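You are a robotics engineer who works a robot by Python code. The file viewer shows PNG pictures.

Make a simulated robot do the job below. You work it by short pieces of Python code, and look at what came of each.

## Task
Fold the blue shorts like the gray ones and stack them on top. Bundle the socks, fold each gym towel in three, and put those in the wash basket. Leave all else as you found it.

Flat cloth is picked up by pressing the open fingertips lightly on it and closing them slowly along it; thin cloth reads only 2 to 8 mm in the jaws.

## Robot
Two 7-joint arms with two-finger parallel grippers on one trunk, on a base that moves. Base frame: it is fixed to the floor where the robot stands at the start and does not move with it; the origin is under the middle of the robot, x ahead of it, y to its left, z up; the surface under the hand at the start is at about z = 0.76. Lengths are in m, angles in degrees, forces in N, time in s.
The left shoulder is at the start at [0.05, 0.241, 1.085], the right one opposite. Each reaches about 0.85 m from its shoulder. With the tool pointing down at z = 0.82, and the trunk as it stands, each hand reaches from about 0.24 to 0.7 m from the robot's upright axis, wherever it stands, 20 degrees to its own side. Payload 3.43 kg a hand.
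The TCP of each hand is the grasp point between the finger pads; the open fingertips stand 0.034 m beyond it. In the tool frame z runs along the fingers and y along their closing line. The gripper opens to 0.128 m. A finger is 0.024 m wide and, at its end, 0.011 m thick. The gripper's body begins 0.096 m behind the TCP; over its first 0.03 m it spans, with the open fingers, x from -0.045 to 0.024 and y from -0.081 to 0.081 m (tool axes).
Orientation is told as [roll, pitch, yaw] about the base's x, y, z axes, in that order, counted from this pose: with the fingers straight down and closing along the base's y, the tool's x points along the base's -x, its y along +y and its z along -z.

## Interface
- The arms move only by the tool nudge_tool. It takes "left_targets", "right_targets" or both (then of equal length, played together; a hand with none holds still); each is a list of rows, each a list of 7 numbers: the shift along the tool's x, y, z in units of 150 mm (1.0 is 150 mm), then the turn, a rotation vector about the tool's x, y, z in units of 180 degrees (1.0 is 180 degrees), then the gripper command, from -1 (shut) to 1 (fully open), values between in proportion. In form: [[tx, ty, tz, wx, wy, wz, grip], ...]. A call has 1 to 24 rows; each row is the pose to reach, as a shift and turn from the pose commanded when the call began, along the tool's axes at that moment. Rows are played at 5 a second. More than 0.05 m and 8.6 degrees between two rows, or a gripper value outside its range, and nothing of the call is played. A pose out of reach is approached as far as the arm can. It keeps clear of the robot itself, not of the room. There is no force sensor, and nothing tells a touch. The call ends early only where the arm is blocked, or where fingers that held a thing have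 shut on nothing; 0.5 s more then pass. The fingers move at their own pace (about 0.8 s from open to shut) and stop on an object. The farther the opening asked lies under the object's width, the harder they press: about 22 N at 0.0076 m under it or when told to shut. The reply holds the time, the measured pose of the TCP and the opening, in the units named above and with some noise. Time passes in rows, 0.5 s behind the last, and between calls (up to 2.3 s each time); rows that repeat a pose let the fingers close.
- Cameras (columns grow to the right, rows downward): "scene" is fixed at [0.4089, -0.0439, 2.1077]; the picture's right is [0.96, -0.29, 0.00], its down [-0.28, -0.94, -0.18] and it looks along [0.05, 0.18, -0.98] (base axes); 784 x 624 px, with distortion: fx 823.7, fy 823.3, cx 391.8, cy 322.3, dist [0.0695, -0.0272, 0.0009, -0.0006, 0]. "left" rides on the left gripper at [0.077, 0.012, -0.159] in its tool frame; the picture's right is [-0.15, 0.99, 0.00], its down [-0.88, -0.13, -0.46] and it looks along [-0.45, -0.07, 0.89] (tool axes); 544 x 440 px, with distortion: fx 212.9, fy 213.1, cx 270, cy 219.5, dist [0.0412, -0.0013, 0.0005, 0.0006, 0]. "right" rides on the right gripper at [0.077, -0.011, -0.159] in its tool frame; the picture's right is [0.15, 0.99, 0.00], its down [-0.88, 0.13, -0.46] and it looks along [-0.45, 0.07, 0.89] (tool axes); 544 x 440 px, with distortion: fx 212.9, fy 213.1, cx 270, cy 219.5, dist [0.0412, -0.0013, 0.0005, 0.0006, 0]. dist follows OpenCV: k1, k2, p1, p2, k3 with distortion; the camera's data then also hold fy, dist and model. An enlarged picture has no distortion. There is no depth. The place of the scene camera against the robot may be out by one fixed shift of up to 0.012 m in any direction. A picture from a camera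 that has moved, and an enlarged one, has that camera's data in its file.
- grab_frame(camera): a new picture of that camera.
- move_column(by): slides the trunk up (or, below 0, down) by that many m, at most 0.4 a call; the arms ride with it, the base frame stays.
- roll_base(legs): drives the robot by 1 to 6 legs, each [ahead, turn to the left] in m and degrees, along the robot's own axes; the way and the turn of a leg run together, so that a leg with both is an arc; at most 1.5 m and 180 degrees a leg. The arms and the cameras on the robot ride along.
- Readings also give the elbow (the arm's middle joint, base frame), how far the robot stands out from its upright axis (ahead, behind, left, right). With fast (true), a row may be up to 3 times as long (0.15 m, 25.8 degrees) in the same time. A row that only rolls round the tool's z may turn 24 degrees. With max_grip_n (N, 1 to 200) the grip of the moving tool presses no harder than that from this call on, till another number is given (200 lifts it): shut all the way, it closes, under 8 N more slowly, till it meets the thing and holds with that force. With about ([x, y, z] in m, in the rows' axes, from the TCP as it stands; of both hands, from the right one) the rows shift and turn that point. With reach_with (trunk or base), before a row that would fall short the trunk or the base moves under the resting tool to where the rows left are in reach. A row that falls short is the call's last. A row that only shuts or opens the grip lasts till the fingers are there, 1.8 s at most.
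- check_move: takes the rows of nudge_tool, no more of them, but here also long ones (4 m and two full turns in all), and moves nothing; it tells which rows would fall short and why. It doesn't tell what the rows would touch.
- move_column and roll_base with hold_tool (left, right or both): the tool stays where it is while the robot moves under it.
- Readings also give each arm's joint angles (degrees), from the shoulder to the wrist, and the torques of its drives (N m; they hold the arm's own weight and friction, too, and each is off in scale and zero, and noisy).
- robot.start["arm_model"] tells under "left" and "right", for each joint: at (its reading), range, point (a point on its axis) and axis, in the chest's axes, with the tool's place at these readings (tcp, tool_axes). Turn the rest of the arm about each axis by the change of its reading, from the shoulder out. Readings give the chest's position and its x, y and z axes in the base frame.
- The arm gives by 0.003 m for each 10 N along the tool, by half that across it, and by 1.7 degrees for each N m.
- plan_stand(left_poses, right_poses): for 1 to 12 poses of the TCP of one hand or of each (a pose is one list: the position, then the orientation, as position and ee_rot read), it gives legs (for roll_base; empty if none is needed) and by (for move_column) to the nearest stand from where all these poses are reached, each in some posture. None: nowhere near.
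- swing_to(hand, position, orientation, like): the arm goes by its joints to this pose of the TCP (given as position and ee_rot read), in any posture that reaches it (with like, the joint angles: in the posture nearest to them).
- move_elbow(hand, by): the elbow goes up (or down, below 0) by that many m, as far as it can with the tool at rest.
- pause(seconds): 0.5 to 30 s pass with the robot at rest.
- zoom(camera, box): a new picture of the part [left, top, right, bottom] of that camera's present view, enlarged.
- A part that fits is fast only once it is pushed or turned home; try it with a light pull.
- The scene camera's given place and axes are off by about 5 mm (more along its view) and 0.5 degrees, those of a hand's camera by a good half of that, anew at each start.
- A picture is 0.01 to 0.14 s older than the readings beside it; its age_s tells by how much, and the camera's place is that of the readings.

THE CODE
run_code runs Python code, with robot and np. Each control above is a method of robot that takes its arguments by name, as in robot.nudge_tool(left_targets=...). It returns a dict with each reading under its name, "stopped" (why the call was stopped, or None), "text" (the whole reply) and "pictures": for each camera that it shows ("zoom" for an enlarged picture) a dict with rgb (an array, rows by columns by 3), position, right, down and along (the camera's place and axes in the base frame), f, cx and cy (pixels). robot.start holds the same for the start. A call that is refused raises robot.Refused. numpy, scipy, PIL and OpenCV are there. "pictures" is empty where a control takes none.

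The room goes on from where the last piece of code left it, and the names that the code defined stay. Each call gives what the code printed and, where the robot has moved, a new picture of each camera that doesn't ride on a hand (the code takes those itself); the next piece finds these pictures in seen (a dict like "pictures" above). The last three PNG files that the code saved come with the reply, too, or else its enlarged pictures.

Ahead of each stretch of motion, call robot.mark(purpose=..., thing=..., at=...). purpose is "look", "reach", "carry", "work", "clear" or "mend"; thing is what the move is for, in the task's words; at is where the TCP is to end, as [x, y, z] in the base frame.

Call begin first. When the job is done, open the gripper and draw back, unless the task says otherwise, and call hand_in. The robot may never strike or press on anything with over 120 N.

Request:
begin()

```text
The code runs in /workdir/runs/start0.
clock: 0.0
left_position: [0.4024, 0.4283, 0.9912]
left_ee_rot: [0.0, 0.0, 0.1]
left_grip_width: 0.1279
left_joint angles: [-19.7, 115.8, 27.3, 99.8, 114.8, -90.9, 20.5]
left_joint torques: [8.16, 9.06, 4.95, -2.59, 0.05, 0.11, 0.01]
left_elbow: [0.115, 0.516, 1.214]
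right_position: [0.3712, 0.0322, 0.9425]
right_ee_rot: [0.0, 0.0, 0.0]
right_grip_width: 0.1279
right_joint angles: [99.8, 8.2, -83.3, 97.6, 100.8, -96.6, 90.6]
right_joint torques: [12.94, 1.48, 6.88, -0.5, 0.0, -0.08, 0.04]
right_elbow: [0.355, -0.266, 1.14]
trunk travel left (down, up): [-0.256, 0.145]
robot x, y, heading: [-0.0042, -0.002, -0.0]
stands out: [0.45, 0.28, 0.58, 0.32]
chest position: [0.0, -0.0, 1.085]
chest axes: [[1.0, 0.0, 0.0], [0.0, 1.0, 0.0], [0.0, 0.0, 1.0]]
at 0 s; pictures: scene
```

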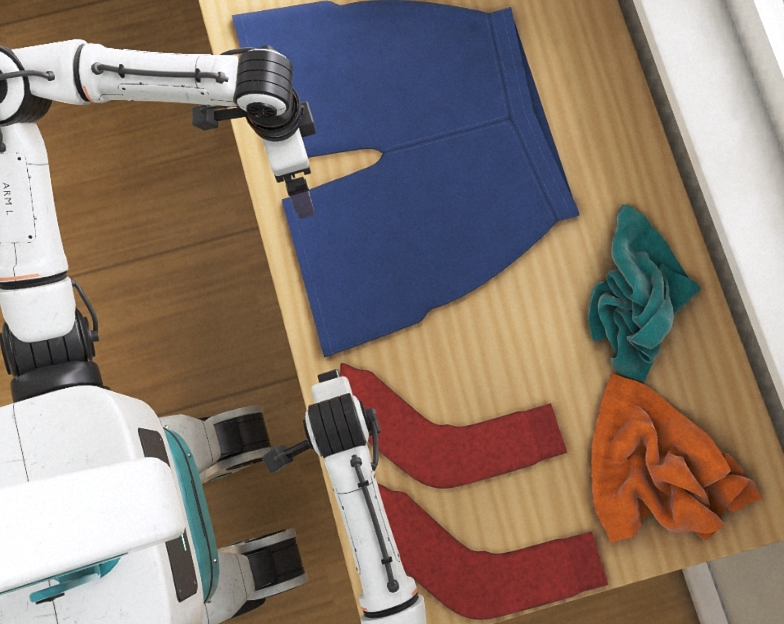

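```python
import pprint
from PIL import Image
print(robot.start.keys())
pprint.pprint(robot.start['arm_model'])
L=robot.grab_frame(camera='left'); R=robot.grab_frame(camera='right')
for n,r in (('left',L),('right',R)):
    p=r['pictures'][n]
    print({k:v for k,v in p.items() if k!='rgb'})
    Image.fromarray(p['rgb']).resize((1088,880),Image.LANCZOS).save(n+'.png')
p=robot.start['pictures']['scene']
print({k:v for k,v in p.items() if k!='rgb'})
print(L['text'])
```

```text
dict_keys(['stopped', 'text', 'clock', 'left_position', 'left_ee_rot', 'left_grip_width', 'left_joint angles', 'left_joint torques', 'left_elbow', 'right_position', 'right_ee_rot', 'right_grip_width', 'right_joint angles', 'right_joint torques', 'right_elbow', 'trunk travel left (down, up)', 'robot x, y, heading', 'stands out', 'chest position', 'chest axes', 'pictures', 'arm_model'])
{'left': {'at': [-19.74, 115.81, 27.26, 99.8, 114.78, -90.95, 20.55],
          'axis': [[0.0, -1.0, 0.0],
                   [0.9412, 0.0, -0.3377],
                   [-0.147, -0.9002, -0.4098],
                   [0.1608, 0.3871, -0.9079],
                   [-0.9367, 0.3497, -0.0168],
                   [-0.3497, -0.9369, 0.0003],
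                   [-0.0002, 0.0003, 1.0]],
          'point': [[0.05, 0.1767, 0.0],
                    [0.05, 0.2411, 0.0],
                    [0.0637, 0.3249, 0.0381],
                    [0.1151, 0.5162, 0.1288],
                    [0.2112, 0.4997, 0.1388],
                    [0.4023, 0.4284, 0.1422],
                    [0.4024, 0.4284, 0.0872]],
          'range': [[-66.0, 170.0],
                    [-23.0, 147.0],
                    [-147.0, 147.0],
                    [2.0, 144.0],
                    [-164.0, 164.0],
                    [-115.0, 115.0],
                    [-172.0, 172.0]],
          'slides': [False, False, False, False, False, False, False],
          'tcp': [0.4024, 0.4283, -0.0938],
          'tool_axes': [[-1.0, -0.0013, -0.0002],
                        [-0.0013, 1.0, -0.0003],
                        [0.0002, -0.0003, -1.0]]},
 'right': {'at': [99.8, 8.18, -83.28, 97.58, 100.77, -96.63, 90.6],
           'axis': [[0.0, -1.0, 0.0],
                    [0.1703, 0.0, -0.9854],
                    [0.9754, -0.1423, 0.1685],
                    [-0.1855, -0.1159, 0.9758],
                    [-0.0104, 0.9932, 0.116],
                    [0.9999, 0.0105, -0.0002],
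                    [-0.0002, 0.0005, -1.0]],
           'point': [[0.05, -0.1768, 0.0],
                     [0.05, -0.2412, 0.0],
                     [0.1407, -0.2544, 0.0157],
                     [0.3547, -0.2656, 0.055],
                     [0.3734, -0.1705, 0.0699],
                     [0.3713, 0.0321, 0.0935],
                     [0.3713, 0.0321, 0.0385]],
           'range': [[-66.0, 170.0],
                     [-23.0, 147.0],
                     [-147.0, 147.0],
                     [2.0, 144.0],
                     [-164.0, 164.0],
                     [-115.0, 115.0],
                     [-172.0, 172.0]],
           'slides': [False, False, False, False, False, False, False],
           'tcp': [0.3712, 0.0322, -0.1425],
           'tool_axes': [[-1.0, 0.0, 0.0002],
                         [0.0, 1.0, 0.0005],
                         [-0.0002, 0.0005, -1.0]]}}
{'position': array([0.3255, 0.4393, 1.1506]), 'right': array([1.457e-01, 9.893e-01, 2.000e-04]), 'down': array([ 0.8805, -0.1297,  0.4559]), 'along': array([ 0.4512, -0.0663, -0.89  ]), 'f': 212.9, 'cx': 270.0, 'cy': 219.5, 'fy': 213.1, 'dist': array([ 0.0412, -0.0013,  0.0005,  0.0006,  0.    ]), 'model': 'radial', 'age_s': 0.077}
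{'position': array([0.2934, 0.0209, 1.1024]), 'right': array([-0.1457,  0.9893,  0.0014]), 'down': array([0.8806, 0.129 , 0.4558]), 'along': array([ 0.4507,  0.0676, -0.8901]), 'f': 212.9, 'cx': 270.0, 'cy': 219.5, 'fy': 213.1, 'dist': array([ 0.0412, -0.0013,  0.0005,  0.0006,  0.    ]), 'model': 'radial', 'age_s': 0.091}
{'position': array([ 0.4089, -0.0439,  2.1077]), 'right': array([ 0.9579, -0.2872,  0.    ]), 'down': array([-0.2823, -0.9417, -0.1831]), 'along': array([ 0.0526,  0.1753, -0.9831]), 'f': 823.7, 'cx': 391.8, 'cy': 322.3, 'fy': 823.3, 'dist': array([ 0.0695, -0.0272,  0.0009, -0.0006,  0.    ]), 'model': 'radial', 'age_s': 0.082}
taken
at 0 s; pictures: left.png, right.png
```

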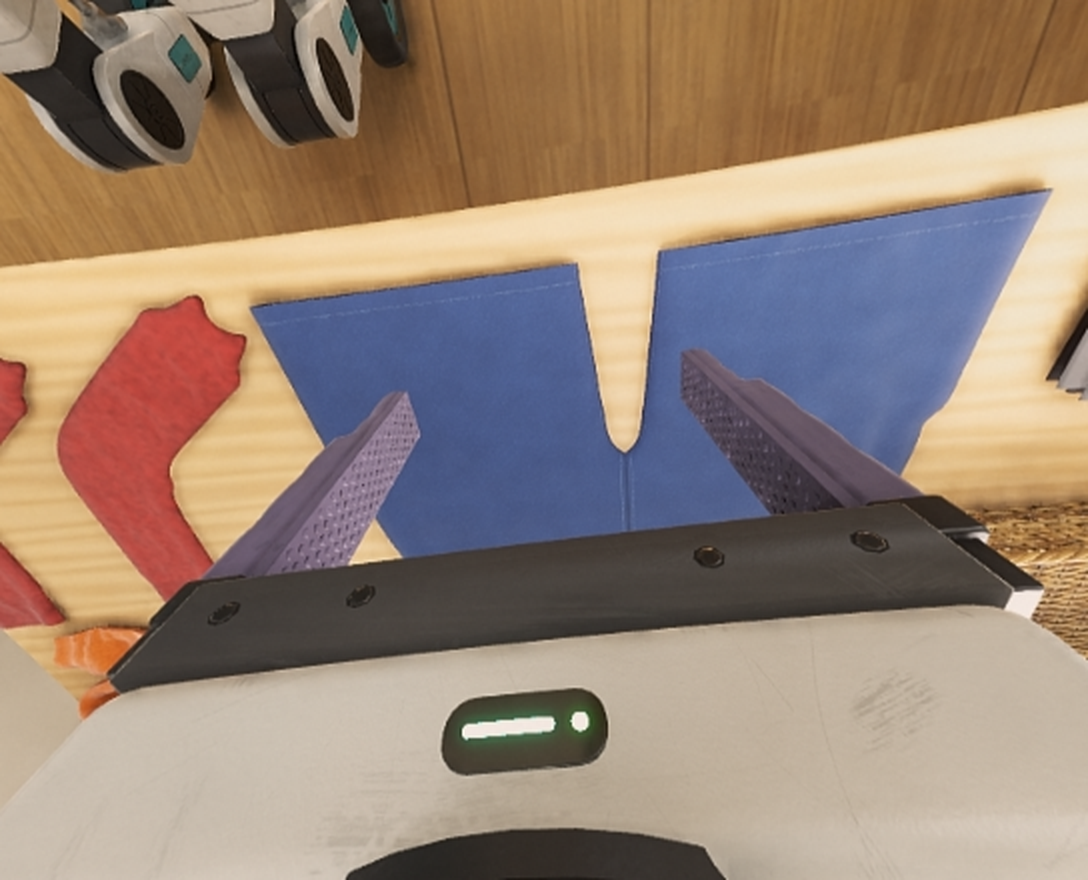

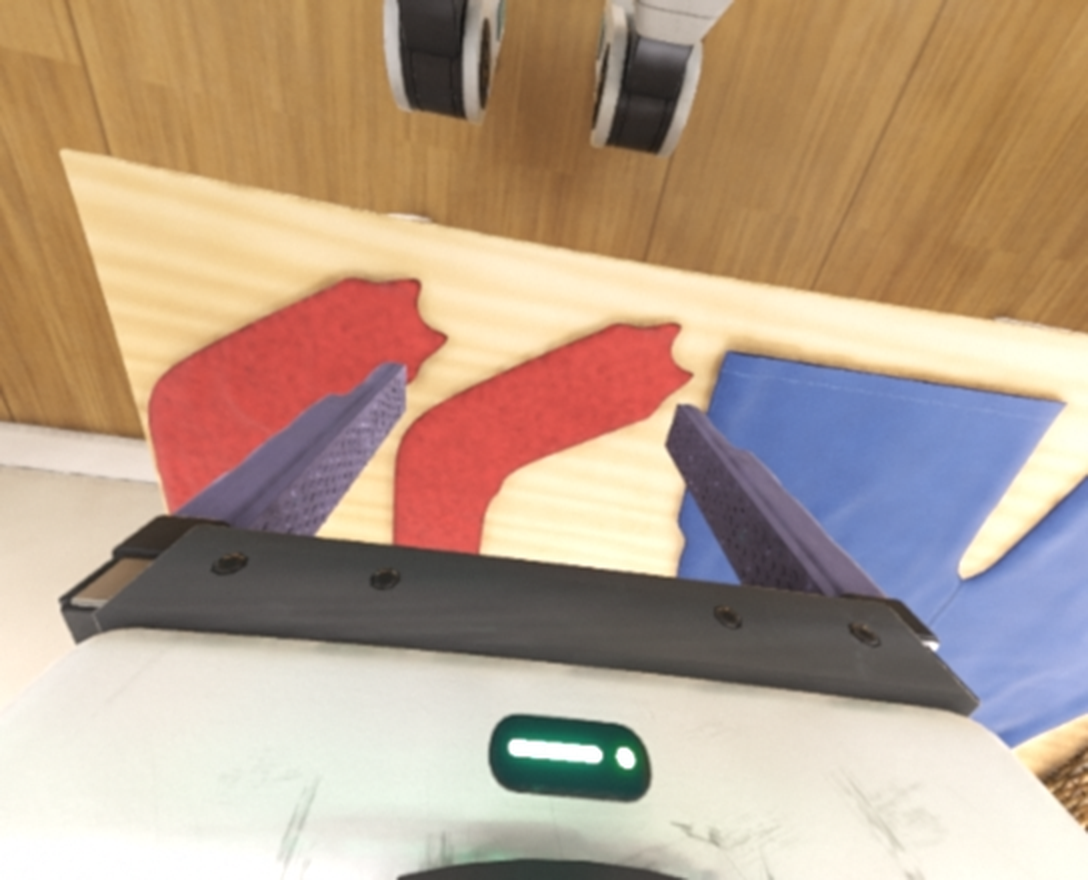

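```python
import cv2, numpy as np
from scipy.spatial.transform import Rotation as Rot, Slerp
def Kd(p):
    K=np.array([[p['f'],0,p['cx']],[0,p.get('fy',p['f']),p['cy']],[0,0,1.]])
    d=np.array(p.get('dist',np.zeros(5)),float)
    return K,d
def Rc(p): return np.array([p['right'],p['down'],p['along']],float)
def proj(p,P):
    P=np.atleast_2d(np.array(P,float)); K,d=Kd(p)
    C=(P-p['position'])@Rc(p).T
    z=np.maximum(C[:,2],1e-4)
    x=C[:,0]/z;y=C[:,1]/z;r2=x*x+y*y
    k1,k2,p1,p2,k3=d
    s=1+k1*r2+k2*r2**2+k3*r2**3
    xd=x*s+2*p1*x*y+p2*(r2+2*x*x); yd=y*s+p1*(r2+2*y*y)+2*p2*x*y
    uv=np.stack([K[0,0]*xd+K[0,2],K[1,1]*yd+K[1,2]],1)
    uv[(C[:,2]<=0.01)|(r2>4)]=-1e4
    return uv
def ray(p,u,v):
    K,d=Kd(p)
    n=cv2.undistortPointsIter(np.array([[[u,v]]],float),K,d,None,None,(3,50,1e-9))[0,0]
    r=np.array([n[0],n[1],1.])@Rc(p); return r/np.linalg.norm(r)
def hit(p,u,v,z=0.76):
    r=ray(p,u,v); return p['position']+r*(z-p['position'][2])/r[2]
def ortho(p,x0,x1,y0,y1,z=0.76,res=0.001,grid=0.05,name=None):
    # picture: up = +x, left = +y
    H=int(round((x1-x0)/res));W=int(round((y1-y0)/res))
    X,Y=np.meshgrid(x1-(np.arange(H)+.5)*res,y1-(np.arange(W)+.5)*res,indexing='ij')
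    uv=proj(p,np.stack([X.ravel(),Y.ravel(),np.full(X.size,z)],1)).reshape(H,W,2).astype(np.float32)
    im=cv2.remap(p['rgb'],uv[...,0],uv[...,1],cv2.INTER_CUBIC)
    raw=im.copy()
    if grid:
        ov=im.copy()
        for x in np.arange(np.ceil(x0/grid)*grid,x1,grid):
            r=int(round((x1-x)/res)); cv2.line(ov,(0,r),(W,r),(255,255,255),1)
        for y in np.arange(np.ceil(y0/grid)*grid,y1,grid):
            c=int(round((y1-y)/res)); cv2.line(ov,(c,0),(c,H),(255,255,255),1)
        im=cv2.addWeighted(im,.78,ov,.22,0)
        for x in np.arange(np.ceil(x0/grid)*grid,x1,grid):
            r=int(round((x1-x)/res)); cv2.putText(im,'%.2f'%x,(2,r-2),0,.4,(255,255,0),1,cv2.LINE_AA)
        for y in np.arange(np.ceil(y0/grid)*grid,y1,grid):
            c=int(round((y1-y)/res)); cv2.putText(im,'%.2f'%y,(c-15,12),0,.4,(255,255,0),1,cv2.LINE_AA)
    if name: Image.fromarray(im).save(name)
    return raw
def tri(obs):
    A=np.zeros((3,3));b=np.zeros(3)
    for p,u,v in obs:
        r=ray(p,u,v);M=np.eye(3)-np.outer(r,r);A+=M;b+=M@p['position']
    X=np.linalg.solve(A,b)
    return X,[np.round(proj(p,X)[0]-[u,v],1) for p,u,v in obs]
S0=robot.start['pictures']['scene'];L0=L['pictures']['left'];R0=R['pictures']['right']
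ortho(S0,0.2,1.1,-0.4,0.9,name='a.png')
ortho(L0,0.2,1.1,-0.1,1.3,name='b.png')
ortho(R0,0.2,1.1,-0.5,0.8,name='c.png')
print(tri([(S0,325,356),(L0,250/2,307/2),(R0,728/2,352/2)]))
print(tri([(S0,283,199),(L0,577/2,263/2),(R0,1064/2,402/2)]))
print(tri([(S0,382,154),(L0,625/2,452/2),(R0,962/2,578/2)]))
print(tri([(S0,233,15),(L0,1052/2,189/2)]))
```

```text
(array([0.36062835, 0.17876469, 0.76560439]), [array([-0.2, -3.5]), array([-1.1,  1.9]), array([-1.9, -3.2])])
(array([0.36537729, 0.46044421, 0.76311015]), [array([-0.6, -3.6]), array([-2.7,  2.4]), array([-0.4, -2.7])])
(array([0.55100761, 0.48887959, 0.76635878]), [array([-0. , -3.9]), array([-2.9,  1.7]), array([-0.1, -2.8])])
(array([0.36878264, 0.78598483, 0.79614753]), [array([-2.1, -0.4]), array([-2.9,  3.1])])
at 0 s; pictures: a.png, b.png, c.png
```

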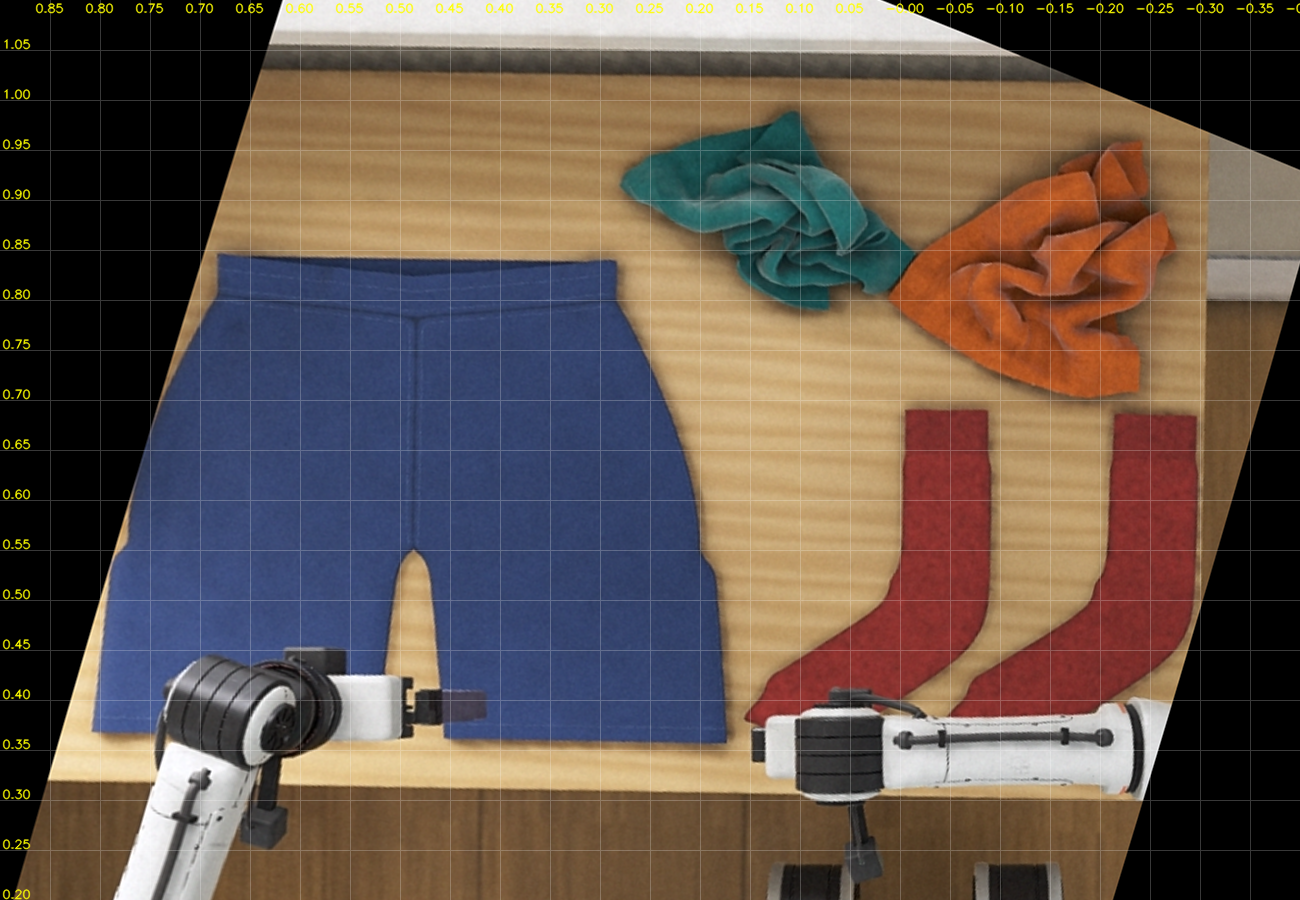

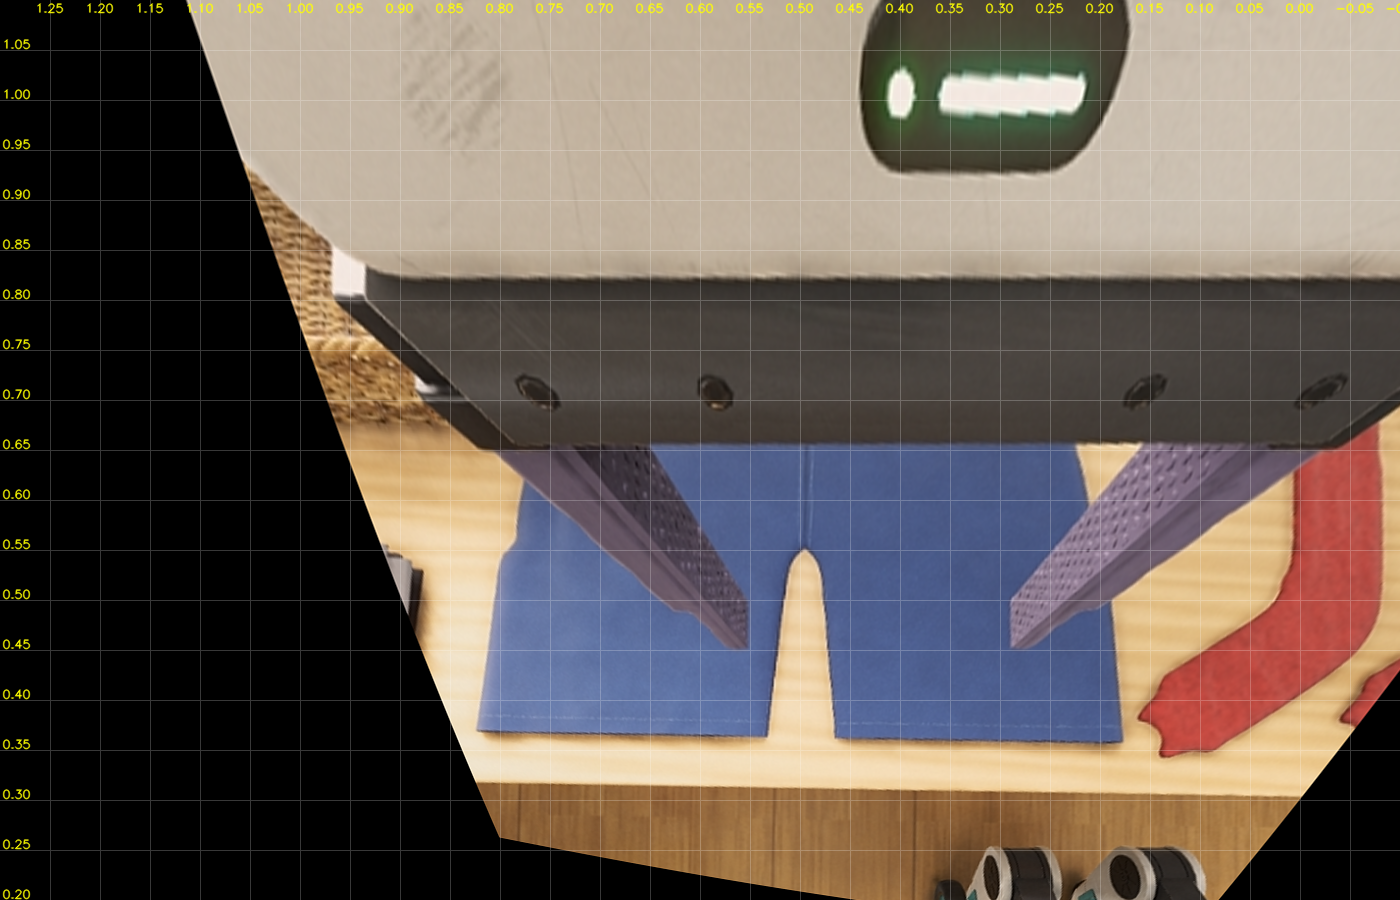

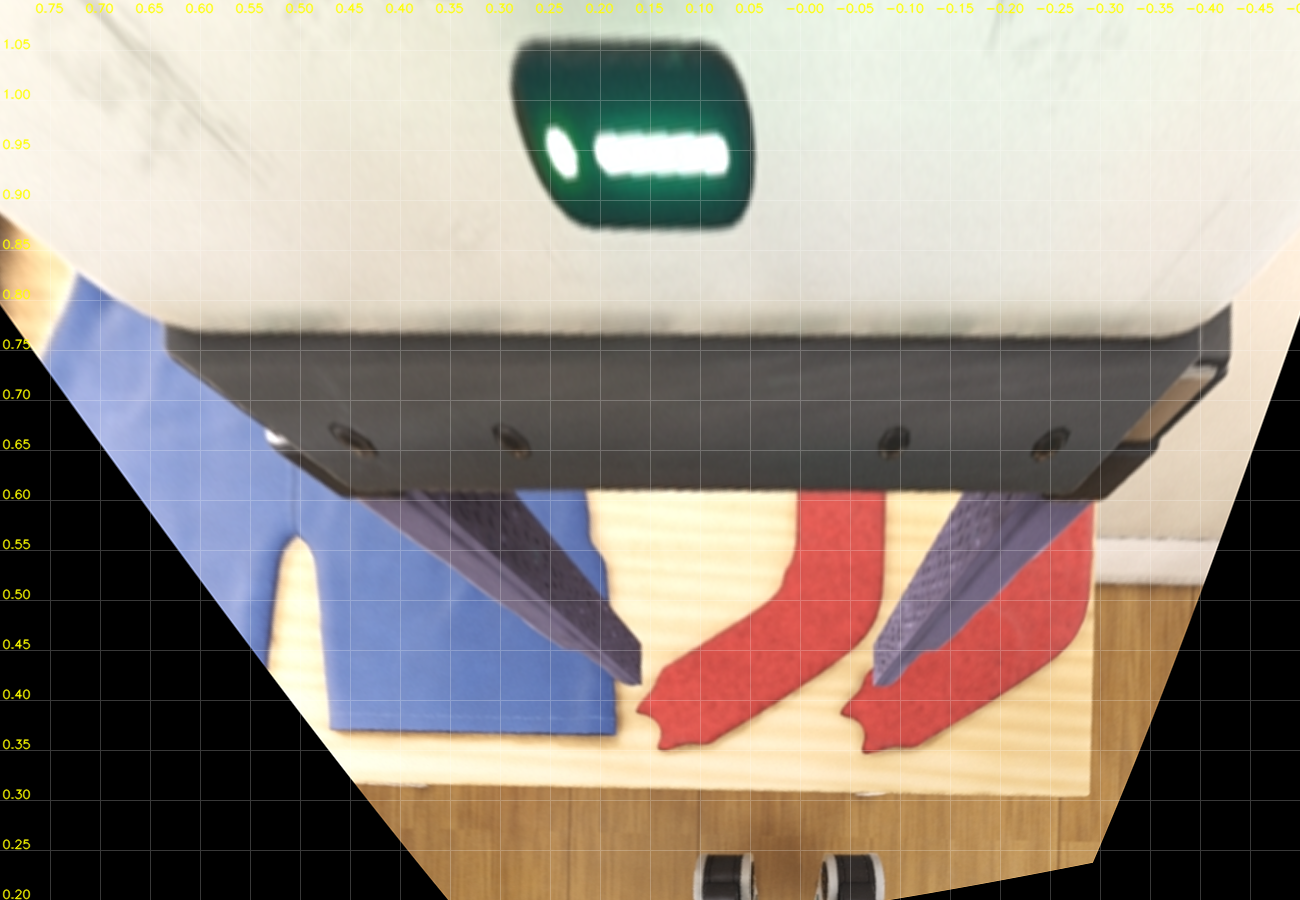

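```python
def zm(cam,box,name=None,size=None):
    r=robot.zoom(camera=cam,box=list(box)); p=r['pictures']['zoom']
    if name:
        im=Image.fromarray(p['rgb'])
        if size: im=im.resize((int(im.width*size),int(im.height*size)),Image.LANCZOS)
        im.save(name)
    return p
Zt=zm('scene',(560,190,740,390),'a.png'); print(Zt['rgb'].shape,{k:v for k,v in Zt.items() if k!='rgb'})
Zo=zm('scene',(575,360,775,560),'b.png')
Zs=zm('scene',(330,350,630,624),'c.png')
```

```text
(630, 784, 3) {'position': array([ 0.4089, -0.0439,  2.1077]), 'right': array([ 0.9579, -0.2872,  0.    ]), 'down': array([-0.2823, -0.9417, -0.1831]), 'along': array([ 0.0526,  0.1753, -0.9831]), 'f': 2602.3, 'cx': -417.0, 'cy': 416.6, 'age_s': 0.082}
at 0 s; pictures: a.png, b.png, c.png
```

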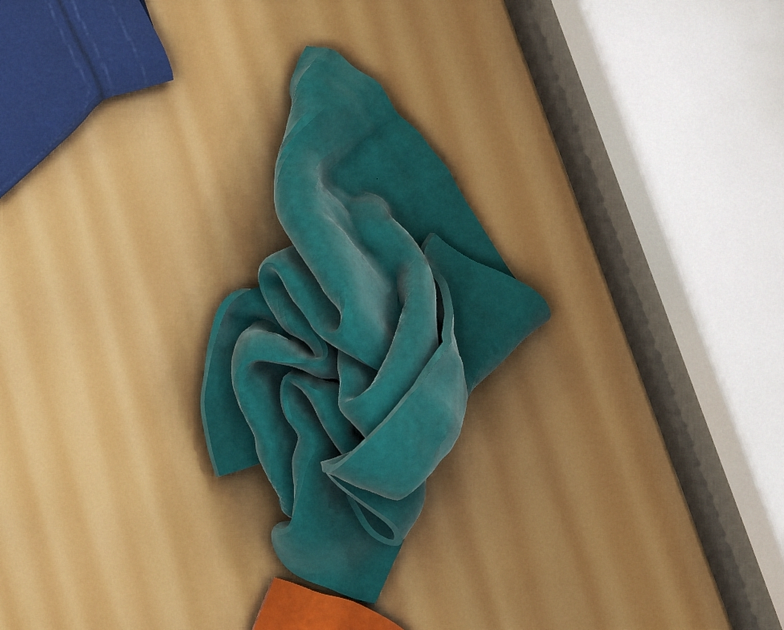

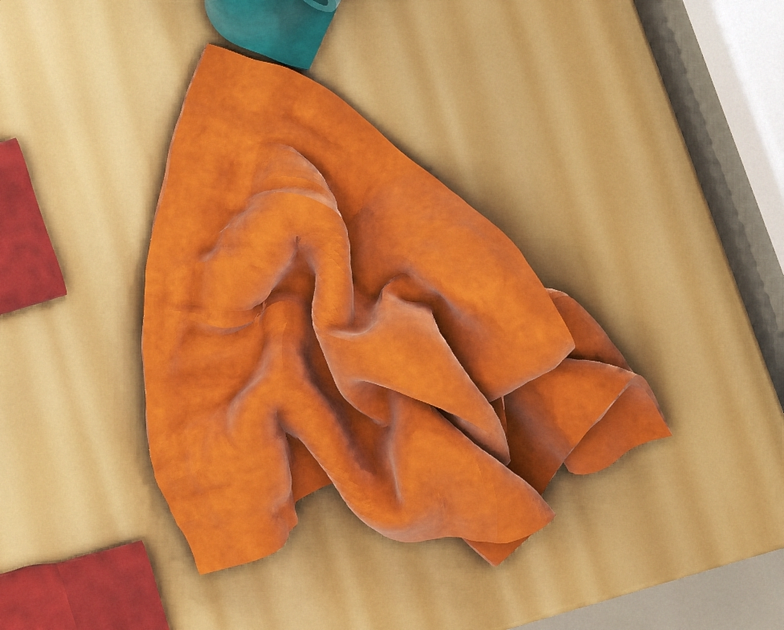

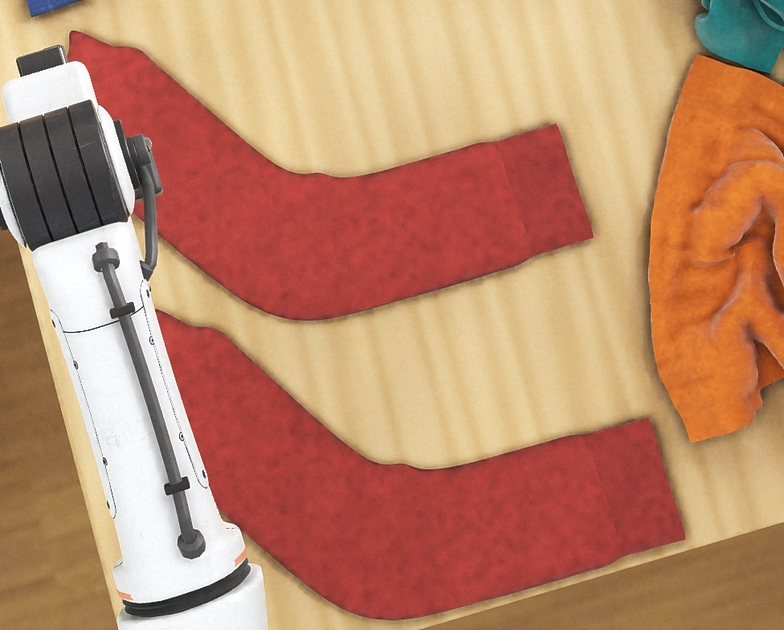

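```python
zm('left',(440,90,544,330),'a.png')
zm('right',(0,0,544,220),'b.png')
zm('scene',(100,330,420,624),'c.png')
```

```text
at 0 s; pictures: a.png, b.png, c.png
```

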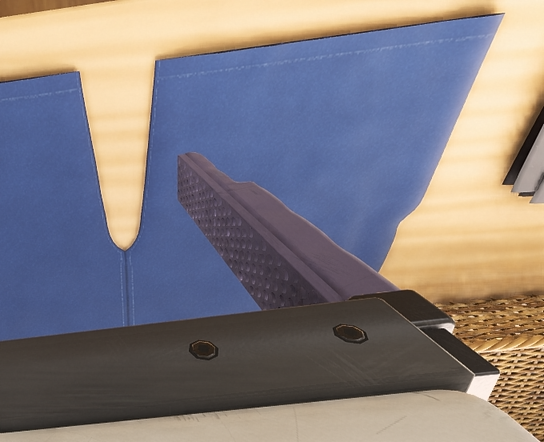

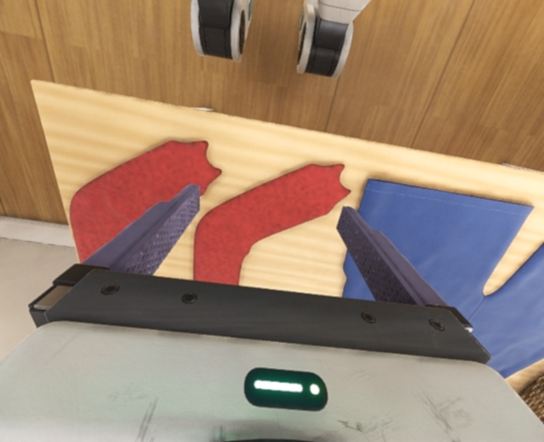

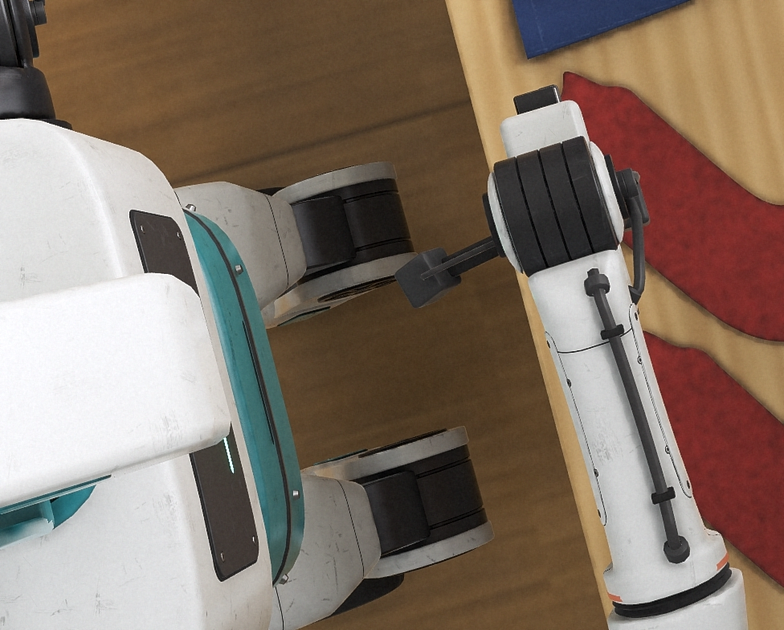

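```python
ortho(S0,-0.7,0.7,-0.6,1.5,z=0.0,res=0.002,grid=0.1,name='a.png')
zm('left',(0,0,260,130),'b.png',1.6)
zm('right',(150,0,400,110),'c.png',1.6)
print('knee R',tri([(S0,303,555),(R0,435/2,118/2)]))
print('knee L',tri([(S0,268,430),(R0,632/2,152/2),(L0,310/2,143/2)]))
for u,v in [(405/2,55/2),(385/2,65/2),(395/2,10/2)]:
    print([np.round(hit(L0,u,v,z),3) for z in (0,0.1,0.2)])
r=robot.plan_stand(left_poses=[[0.45,0.75,0.82,0,0,0],[0.45,1.0,0.85,0,0,0]],right_poses=[[0.45,0.25,0.82,0,0,0],[0.45,0.7,0.85,0,0,0]])
print(r['text'])
```

```text
knee R (array([ 0.19103366, -0.14322796,  0.34611688]), [array([ 1. , -0.2]), array([ 0. , -0.9])])
knee L (array([0.19281373, 0.12649097, 0.40213181]), [array([-0.9, -4. ]), array([-2.1, -2.8]), array([0.3, 2.3])])
[array([0.002, 0.209, 0.   ]), array([0.03 , 0.229, 0.1  ]), array([0.058, 0.249, 0.2  ])]
[array([0.011, 0.164, 0.   ]), array([0.039, 0.188, 0.1  ]), array([0.066, 0.212, 0.2  ])]
[array([-0.063,  0.21 ,  0.   ]), array([-0.029,  0.23 ,  0.1  ]), array([0.005, 0.25 , 0.2  ])]
legs: [[0.0, 76.0], [0.6185, 0.0], [0.0, -76.0]]
by: 0.0
at 0 s; pictures: scene, a.png, b.png, c.png
```

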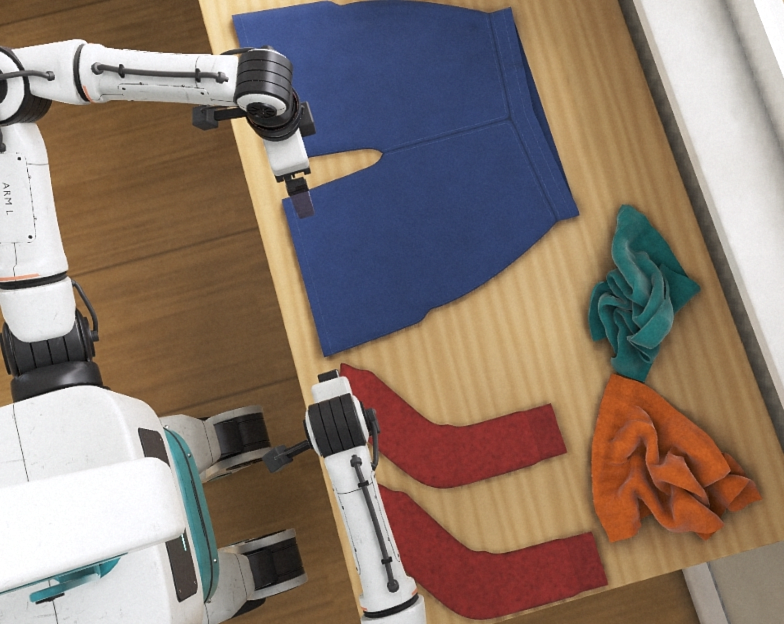

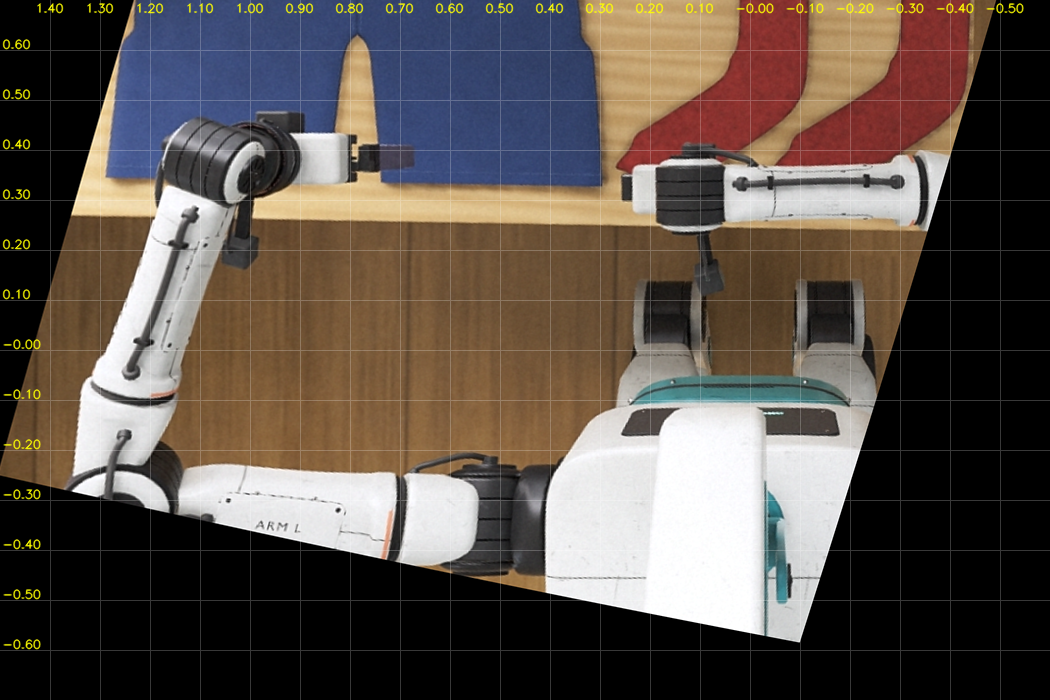

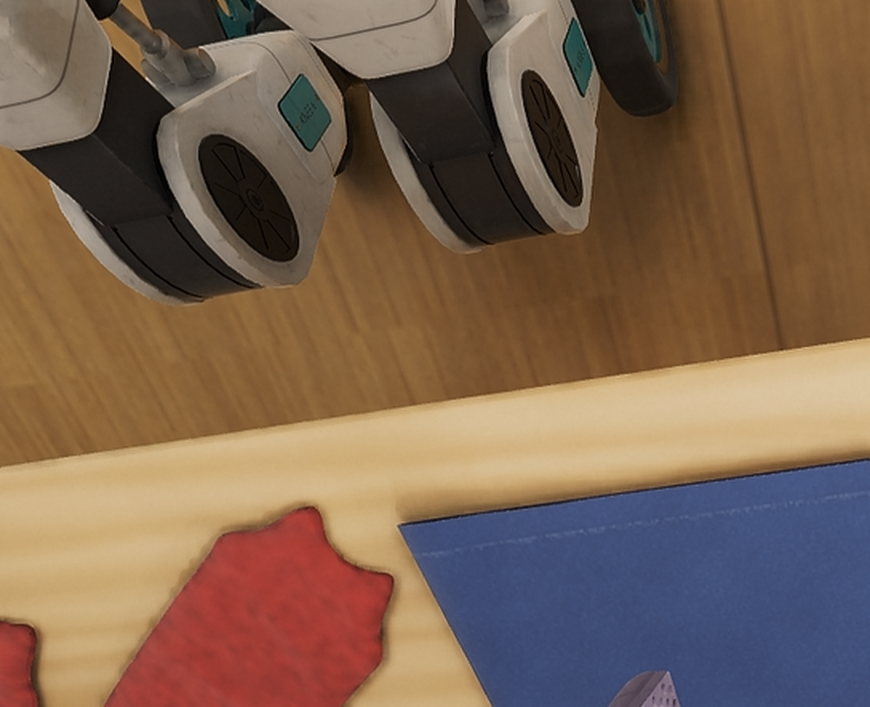

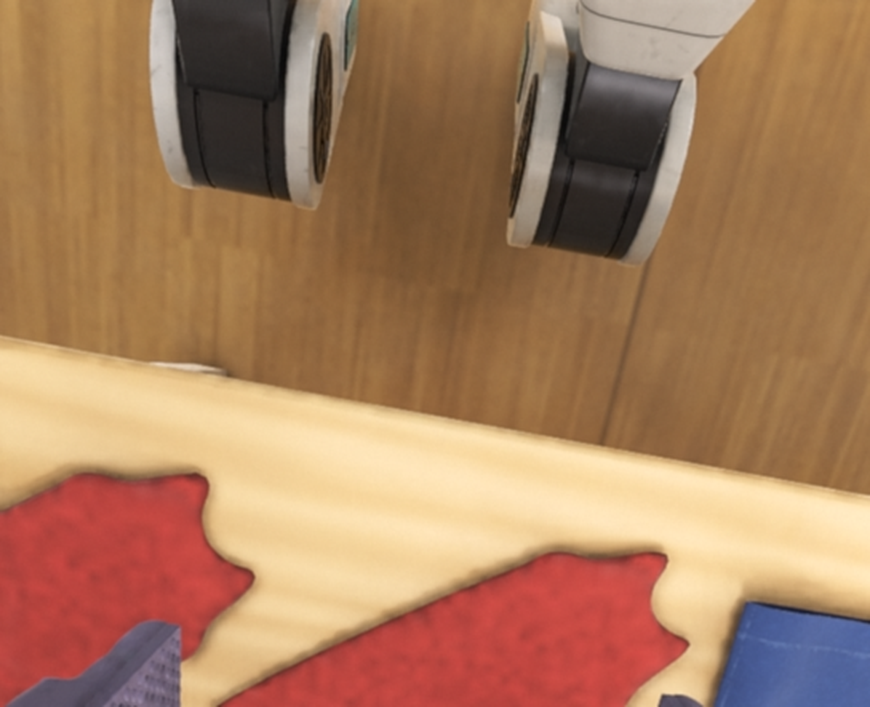

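```python
def pics(names=('left','right'),save=True,scale=2):
    out={}
    for n in names:
        p=robot.grab_frame(camera=n)['pictures'][n]; out[n]=p
        if save:
            im=Image.fromarray(p['rgb']); 
            if n!='scene': im=im.resize((int(im.width*scale),int(im.height*scale)),Image.LANCZOS)
            im.save(n+'.png')
    return out
ST=dict(robot.start)
def upd(r,show=True):
    global ST
    ST={**ST,**{k:v for k,v in r.items() if k!='pictures'}}
    if show:
        print('stopped:',r.get('stopped'),'| t',r.get('clock'),'| base',r.get('robot x, y, heading'),'| chest',r.get('chest position'))
        for h in ('left','right'):
            print(' ',h,r.get(h+'_position'),r.get(h+'_ee_rot'),'w',r.get(h+'_grip_width'),'q',r.get(h+'_joint angles'))
    return r
robot.mark(purpose='reach',thing='blue shorts',at=[0.5,0.92,0.99])
r=upd(robot.roll_base(legs=[[0,50]]))
print(r['text'])
P1=pics()
```

```text
stopped: None | t 2.9 | base [0.0006, 0.0026, 49.7] | chest [-0.0001, -0.0, 1.085]
  left [-0.0663, 0.5838, 0.9912] [0.0, 0.0, 49.8] w 0.1279 q [-19.7, 115.8, 27.2, 99.8, 114.8, -90.9, 20.6]
  right [0.2153, 0.3041, 0.9426] [0.0, 0.0, 49.7] w 0.1279 q [99.8, 8.1, -83.3, 97.5, 100.8, -96.6, 90.6]
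clock: 2.9
left_position: [-0.0663, 0.5838, 0.9912]
left_ee_rot: [0.0, 0.0, 49.8]
left_grip_width: 0.1279
left_joint angles: [-19.7, 115.8, 27.2, 99.8, 114.8, -90.9, 20.6]
left_joint torques: [8.26, 9.86, 5.11, -2.23, 0.04, 0.04, 0.01]
left_elbow: [-0.319, 0.422, 1.214]
right_position: [0.2153, 0.3041, 0.9426]
right_ee_rot: [0.0, 0.0, 49.7]
right_grip_width: 0.1279
right_joint angles: [99.8, 8.1, -83.3, 97.5, 100.8, -96.6, 90.6]
right_joint torques: [12.65, 1.64, 7.06, -0.44, 0.1, -0.04, 0.09]
right_elbow: [0.432, 0.099, 1.14]
trunk travel left (down, up): [-0.256, 0.145]
robot x, y, heading: [0.0006, 0.0026, 49.7]
stands out: [0.45, 0.28, 0.58, 0.31]
chest position: [-0.0001, -0.0, 1.085]
chest axes: [[0.6468, 0.7626, 0.0001], [-0.7626, 0.6468, -0.0001], [-0.0001, 0.0, 1.0]]
at 3 s; pictures: scene, left.png, right.png
```

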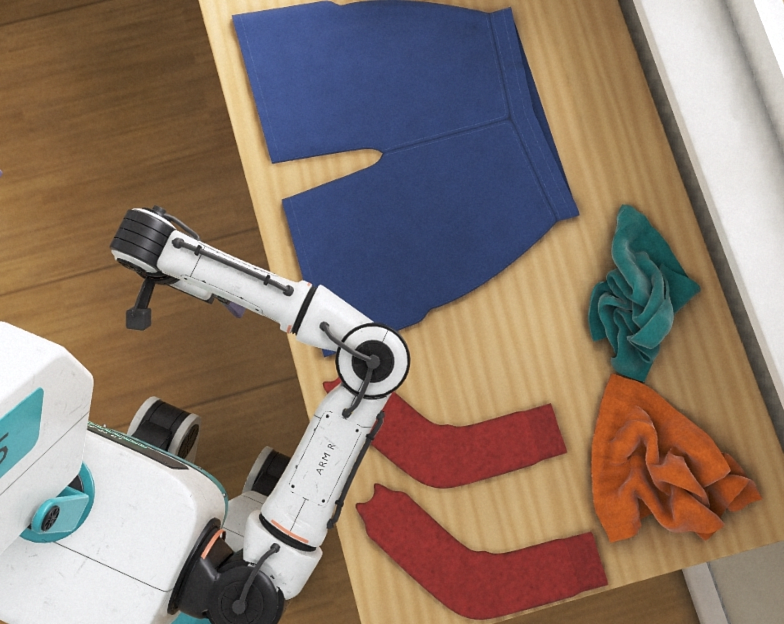

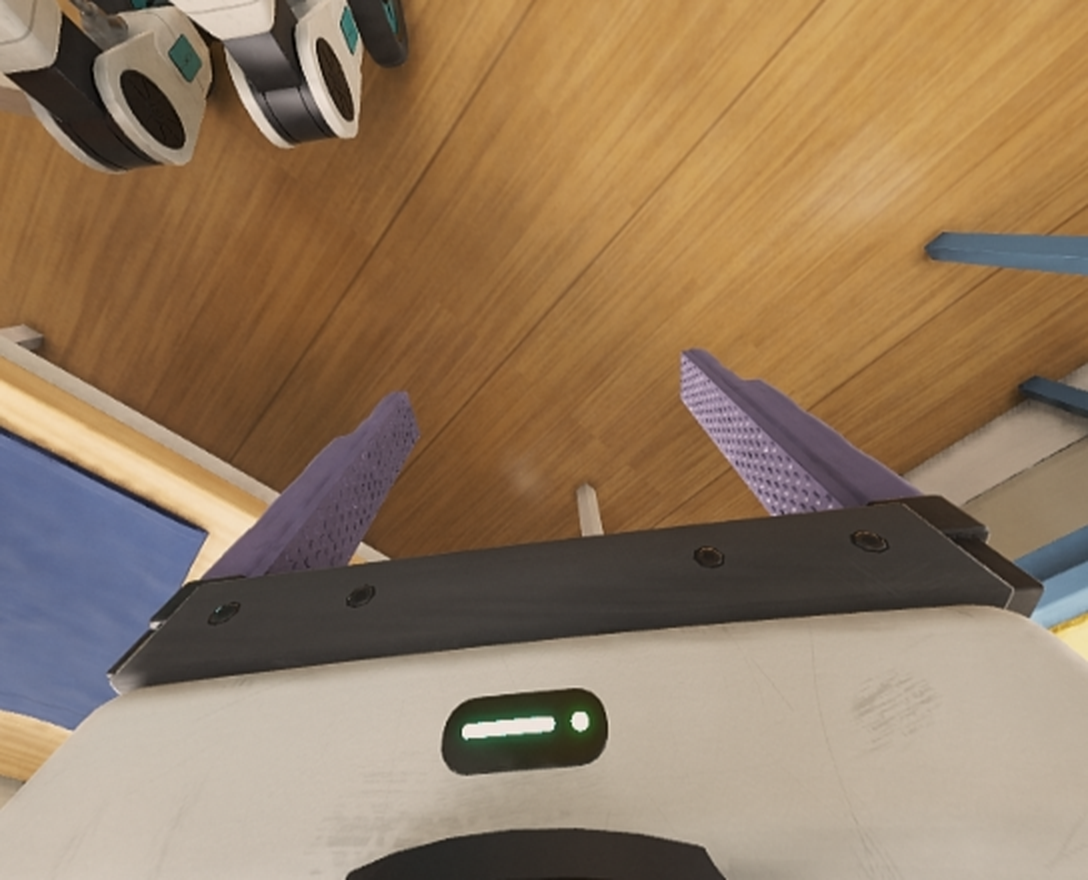

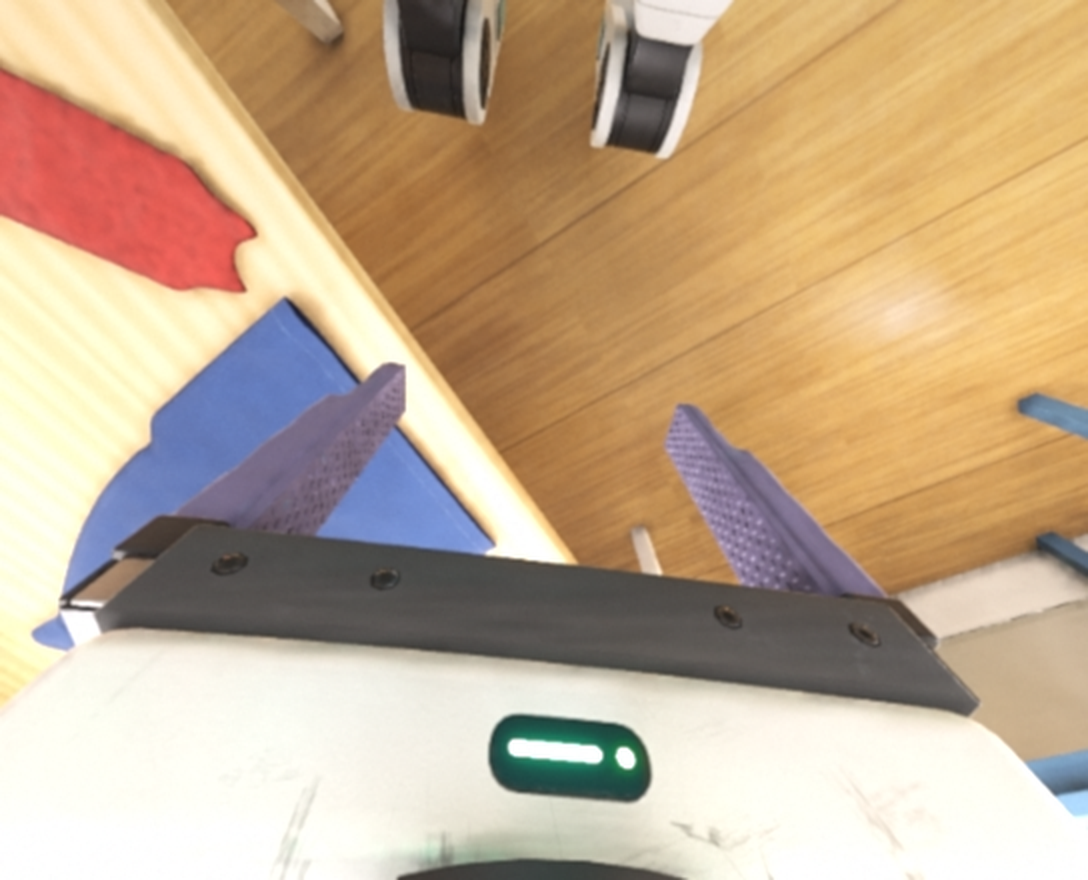

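```python
L1,R1=P1['left'],P1['right']
print('blue leg1',hit(L1,930/2,250/2,0),hit(R1,1022/2,405/2,0))
print('blue leg2',hit(L1,1024/2,390/2,0),hit(R1,1040/2,543/2,0))
print('table leg L',hit(L1,585/2,486/2,0),hit(R1,638/2,530/2,0))
print('table leg R',hit(L1,35/2,340/2,0),hit(R1,335/2,38/2,0))
print('wall',hit(L1,910/2,475/2,0),hit(R1,890/2,595/2,0))
ortho(L1,-1.2,1.0,-0.5,2.0,z=0.0,res=0.0025,grid=0.1,name='a.png')
zm('left',(0,140,200,300),'b.png',1.6)
zm('left',(420,90,544,340),'c.png',1.6)
S1=seen['scene']
```

```text
blue leg1 [-0.6805417   1.28629016  0.        ] [-0.67647696  1.31206202  0.        ]
blue leg2 [-0.67066011  1.81634637  0.        ] [-0.6666473   1.85770259  0.        ]
table leg L [0.35058809 1.14180495 0.        ] [0.37649574 1.16863708 0.        ]
table leg R [ 0.96804948 -0.25482326  0.        ] [ 0.34941541 -0.21988441  0.        ]
wall [-0.33965549  1.85696451  0.        ] [-0.23371769  1.86828904  0.        ]
at 3 s; pictures: a.png, b.png, c.png
```

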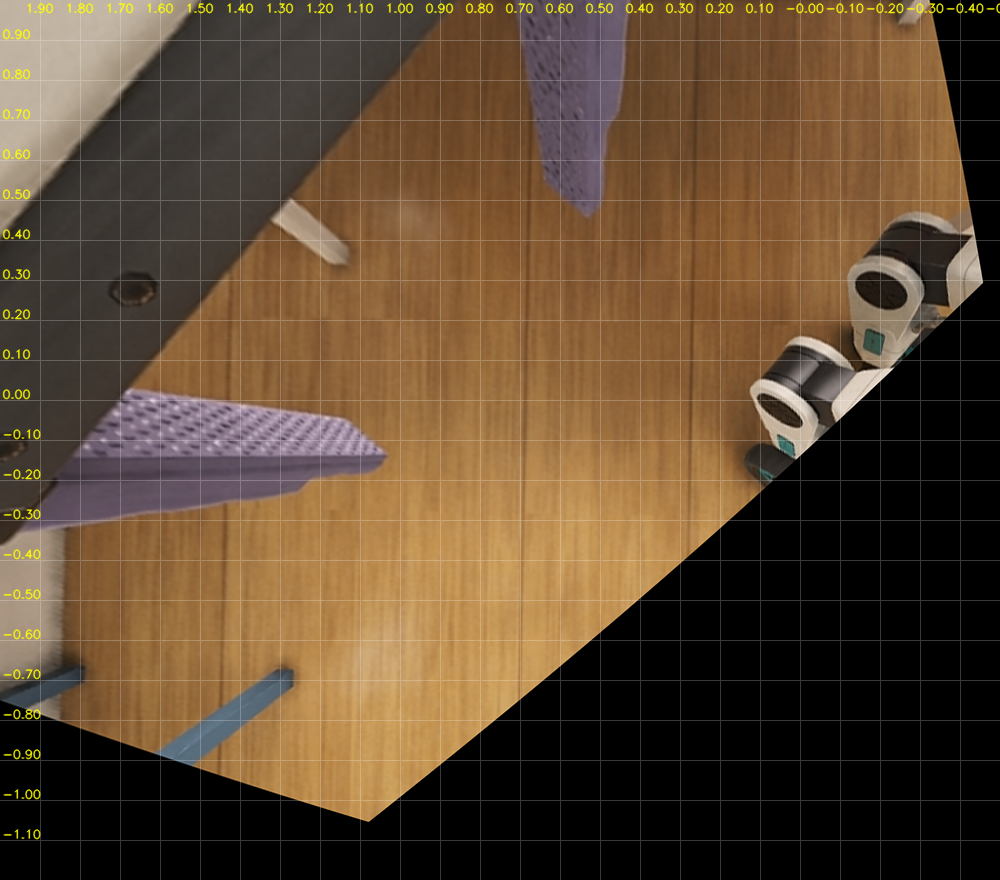

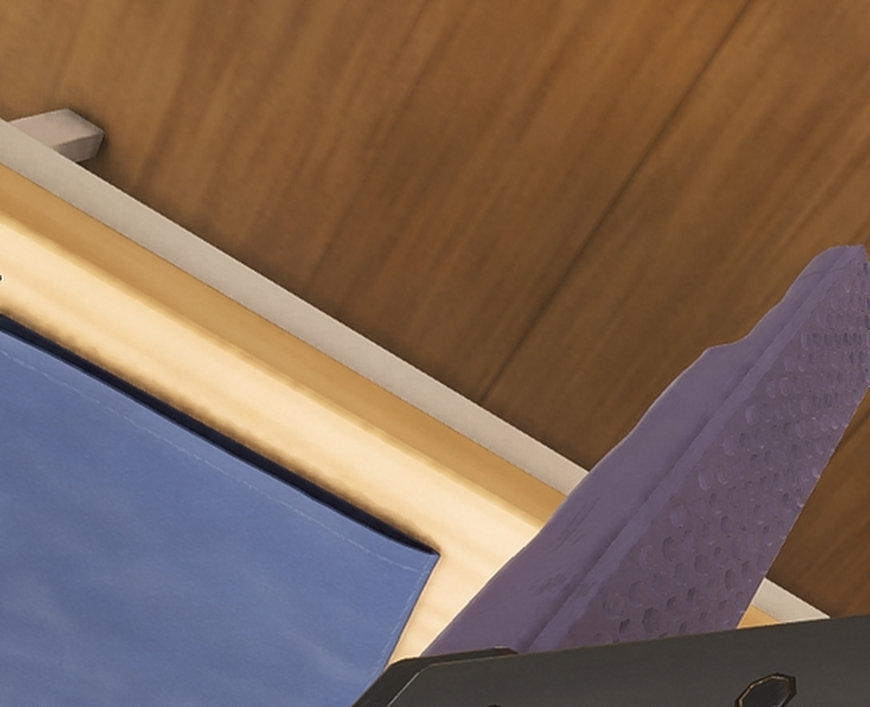

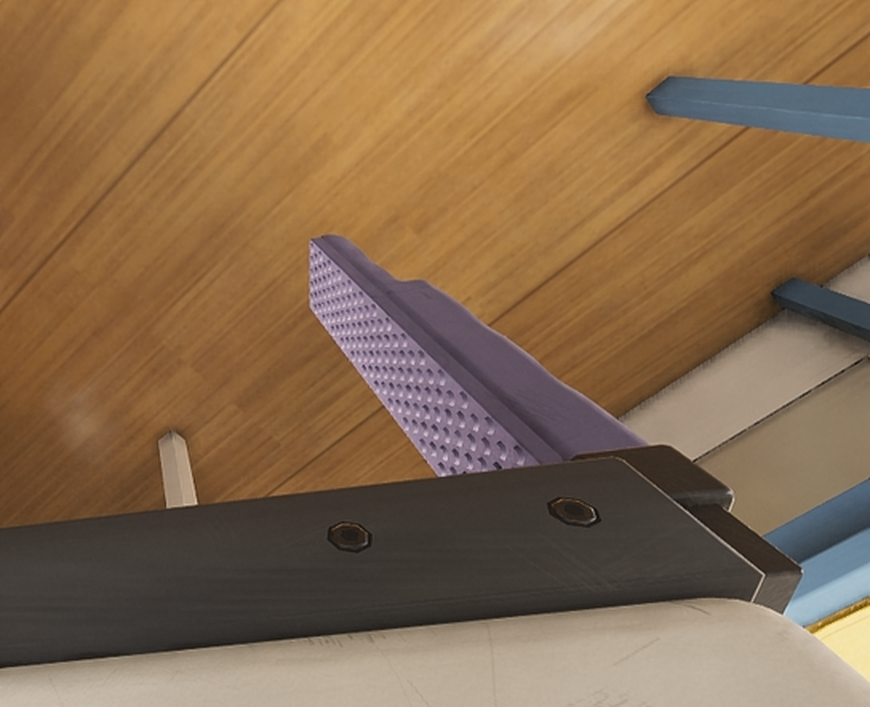

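```python
r=upd(robot.roll_base(legs=[[0.0,34.5],[0.42,0]]))
P2=pics()
```

```text
stopped: None | t 7.4 | base [0.04, 0.4227, 84.3] | chest [0.044, 0.4207, 1.085]
  left [-0.3411, 0.8645, 0.9914] [0.0, 0.0, 84.2] w 0.1279 q [-19.6, 115.8, 27.2, 99.8, 114.8, -91.0, 20.6]
  right [0.0495, 0.7936, 0.9425] [0.0, 0.0, 84.1] w 0.1279 q [99.8, 8.1, -83.3, 97.5, 100.7, -96.7, 90.6]
at 7 s; pictures: scene, left.png, right.png
```

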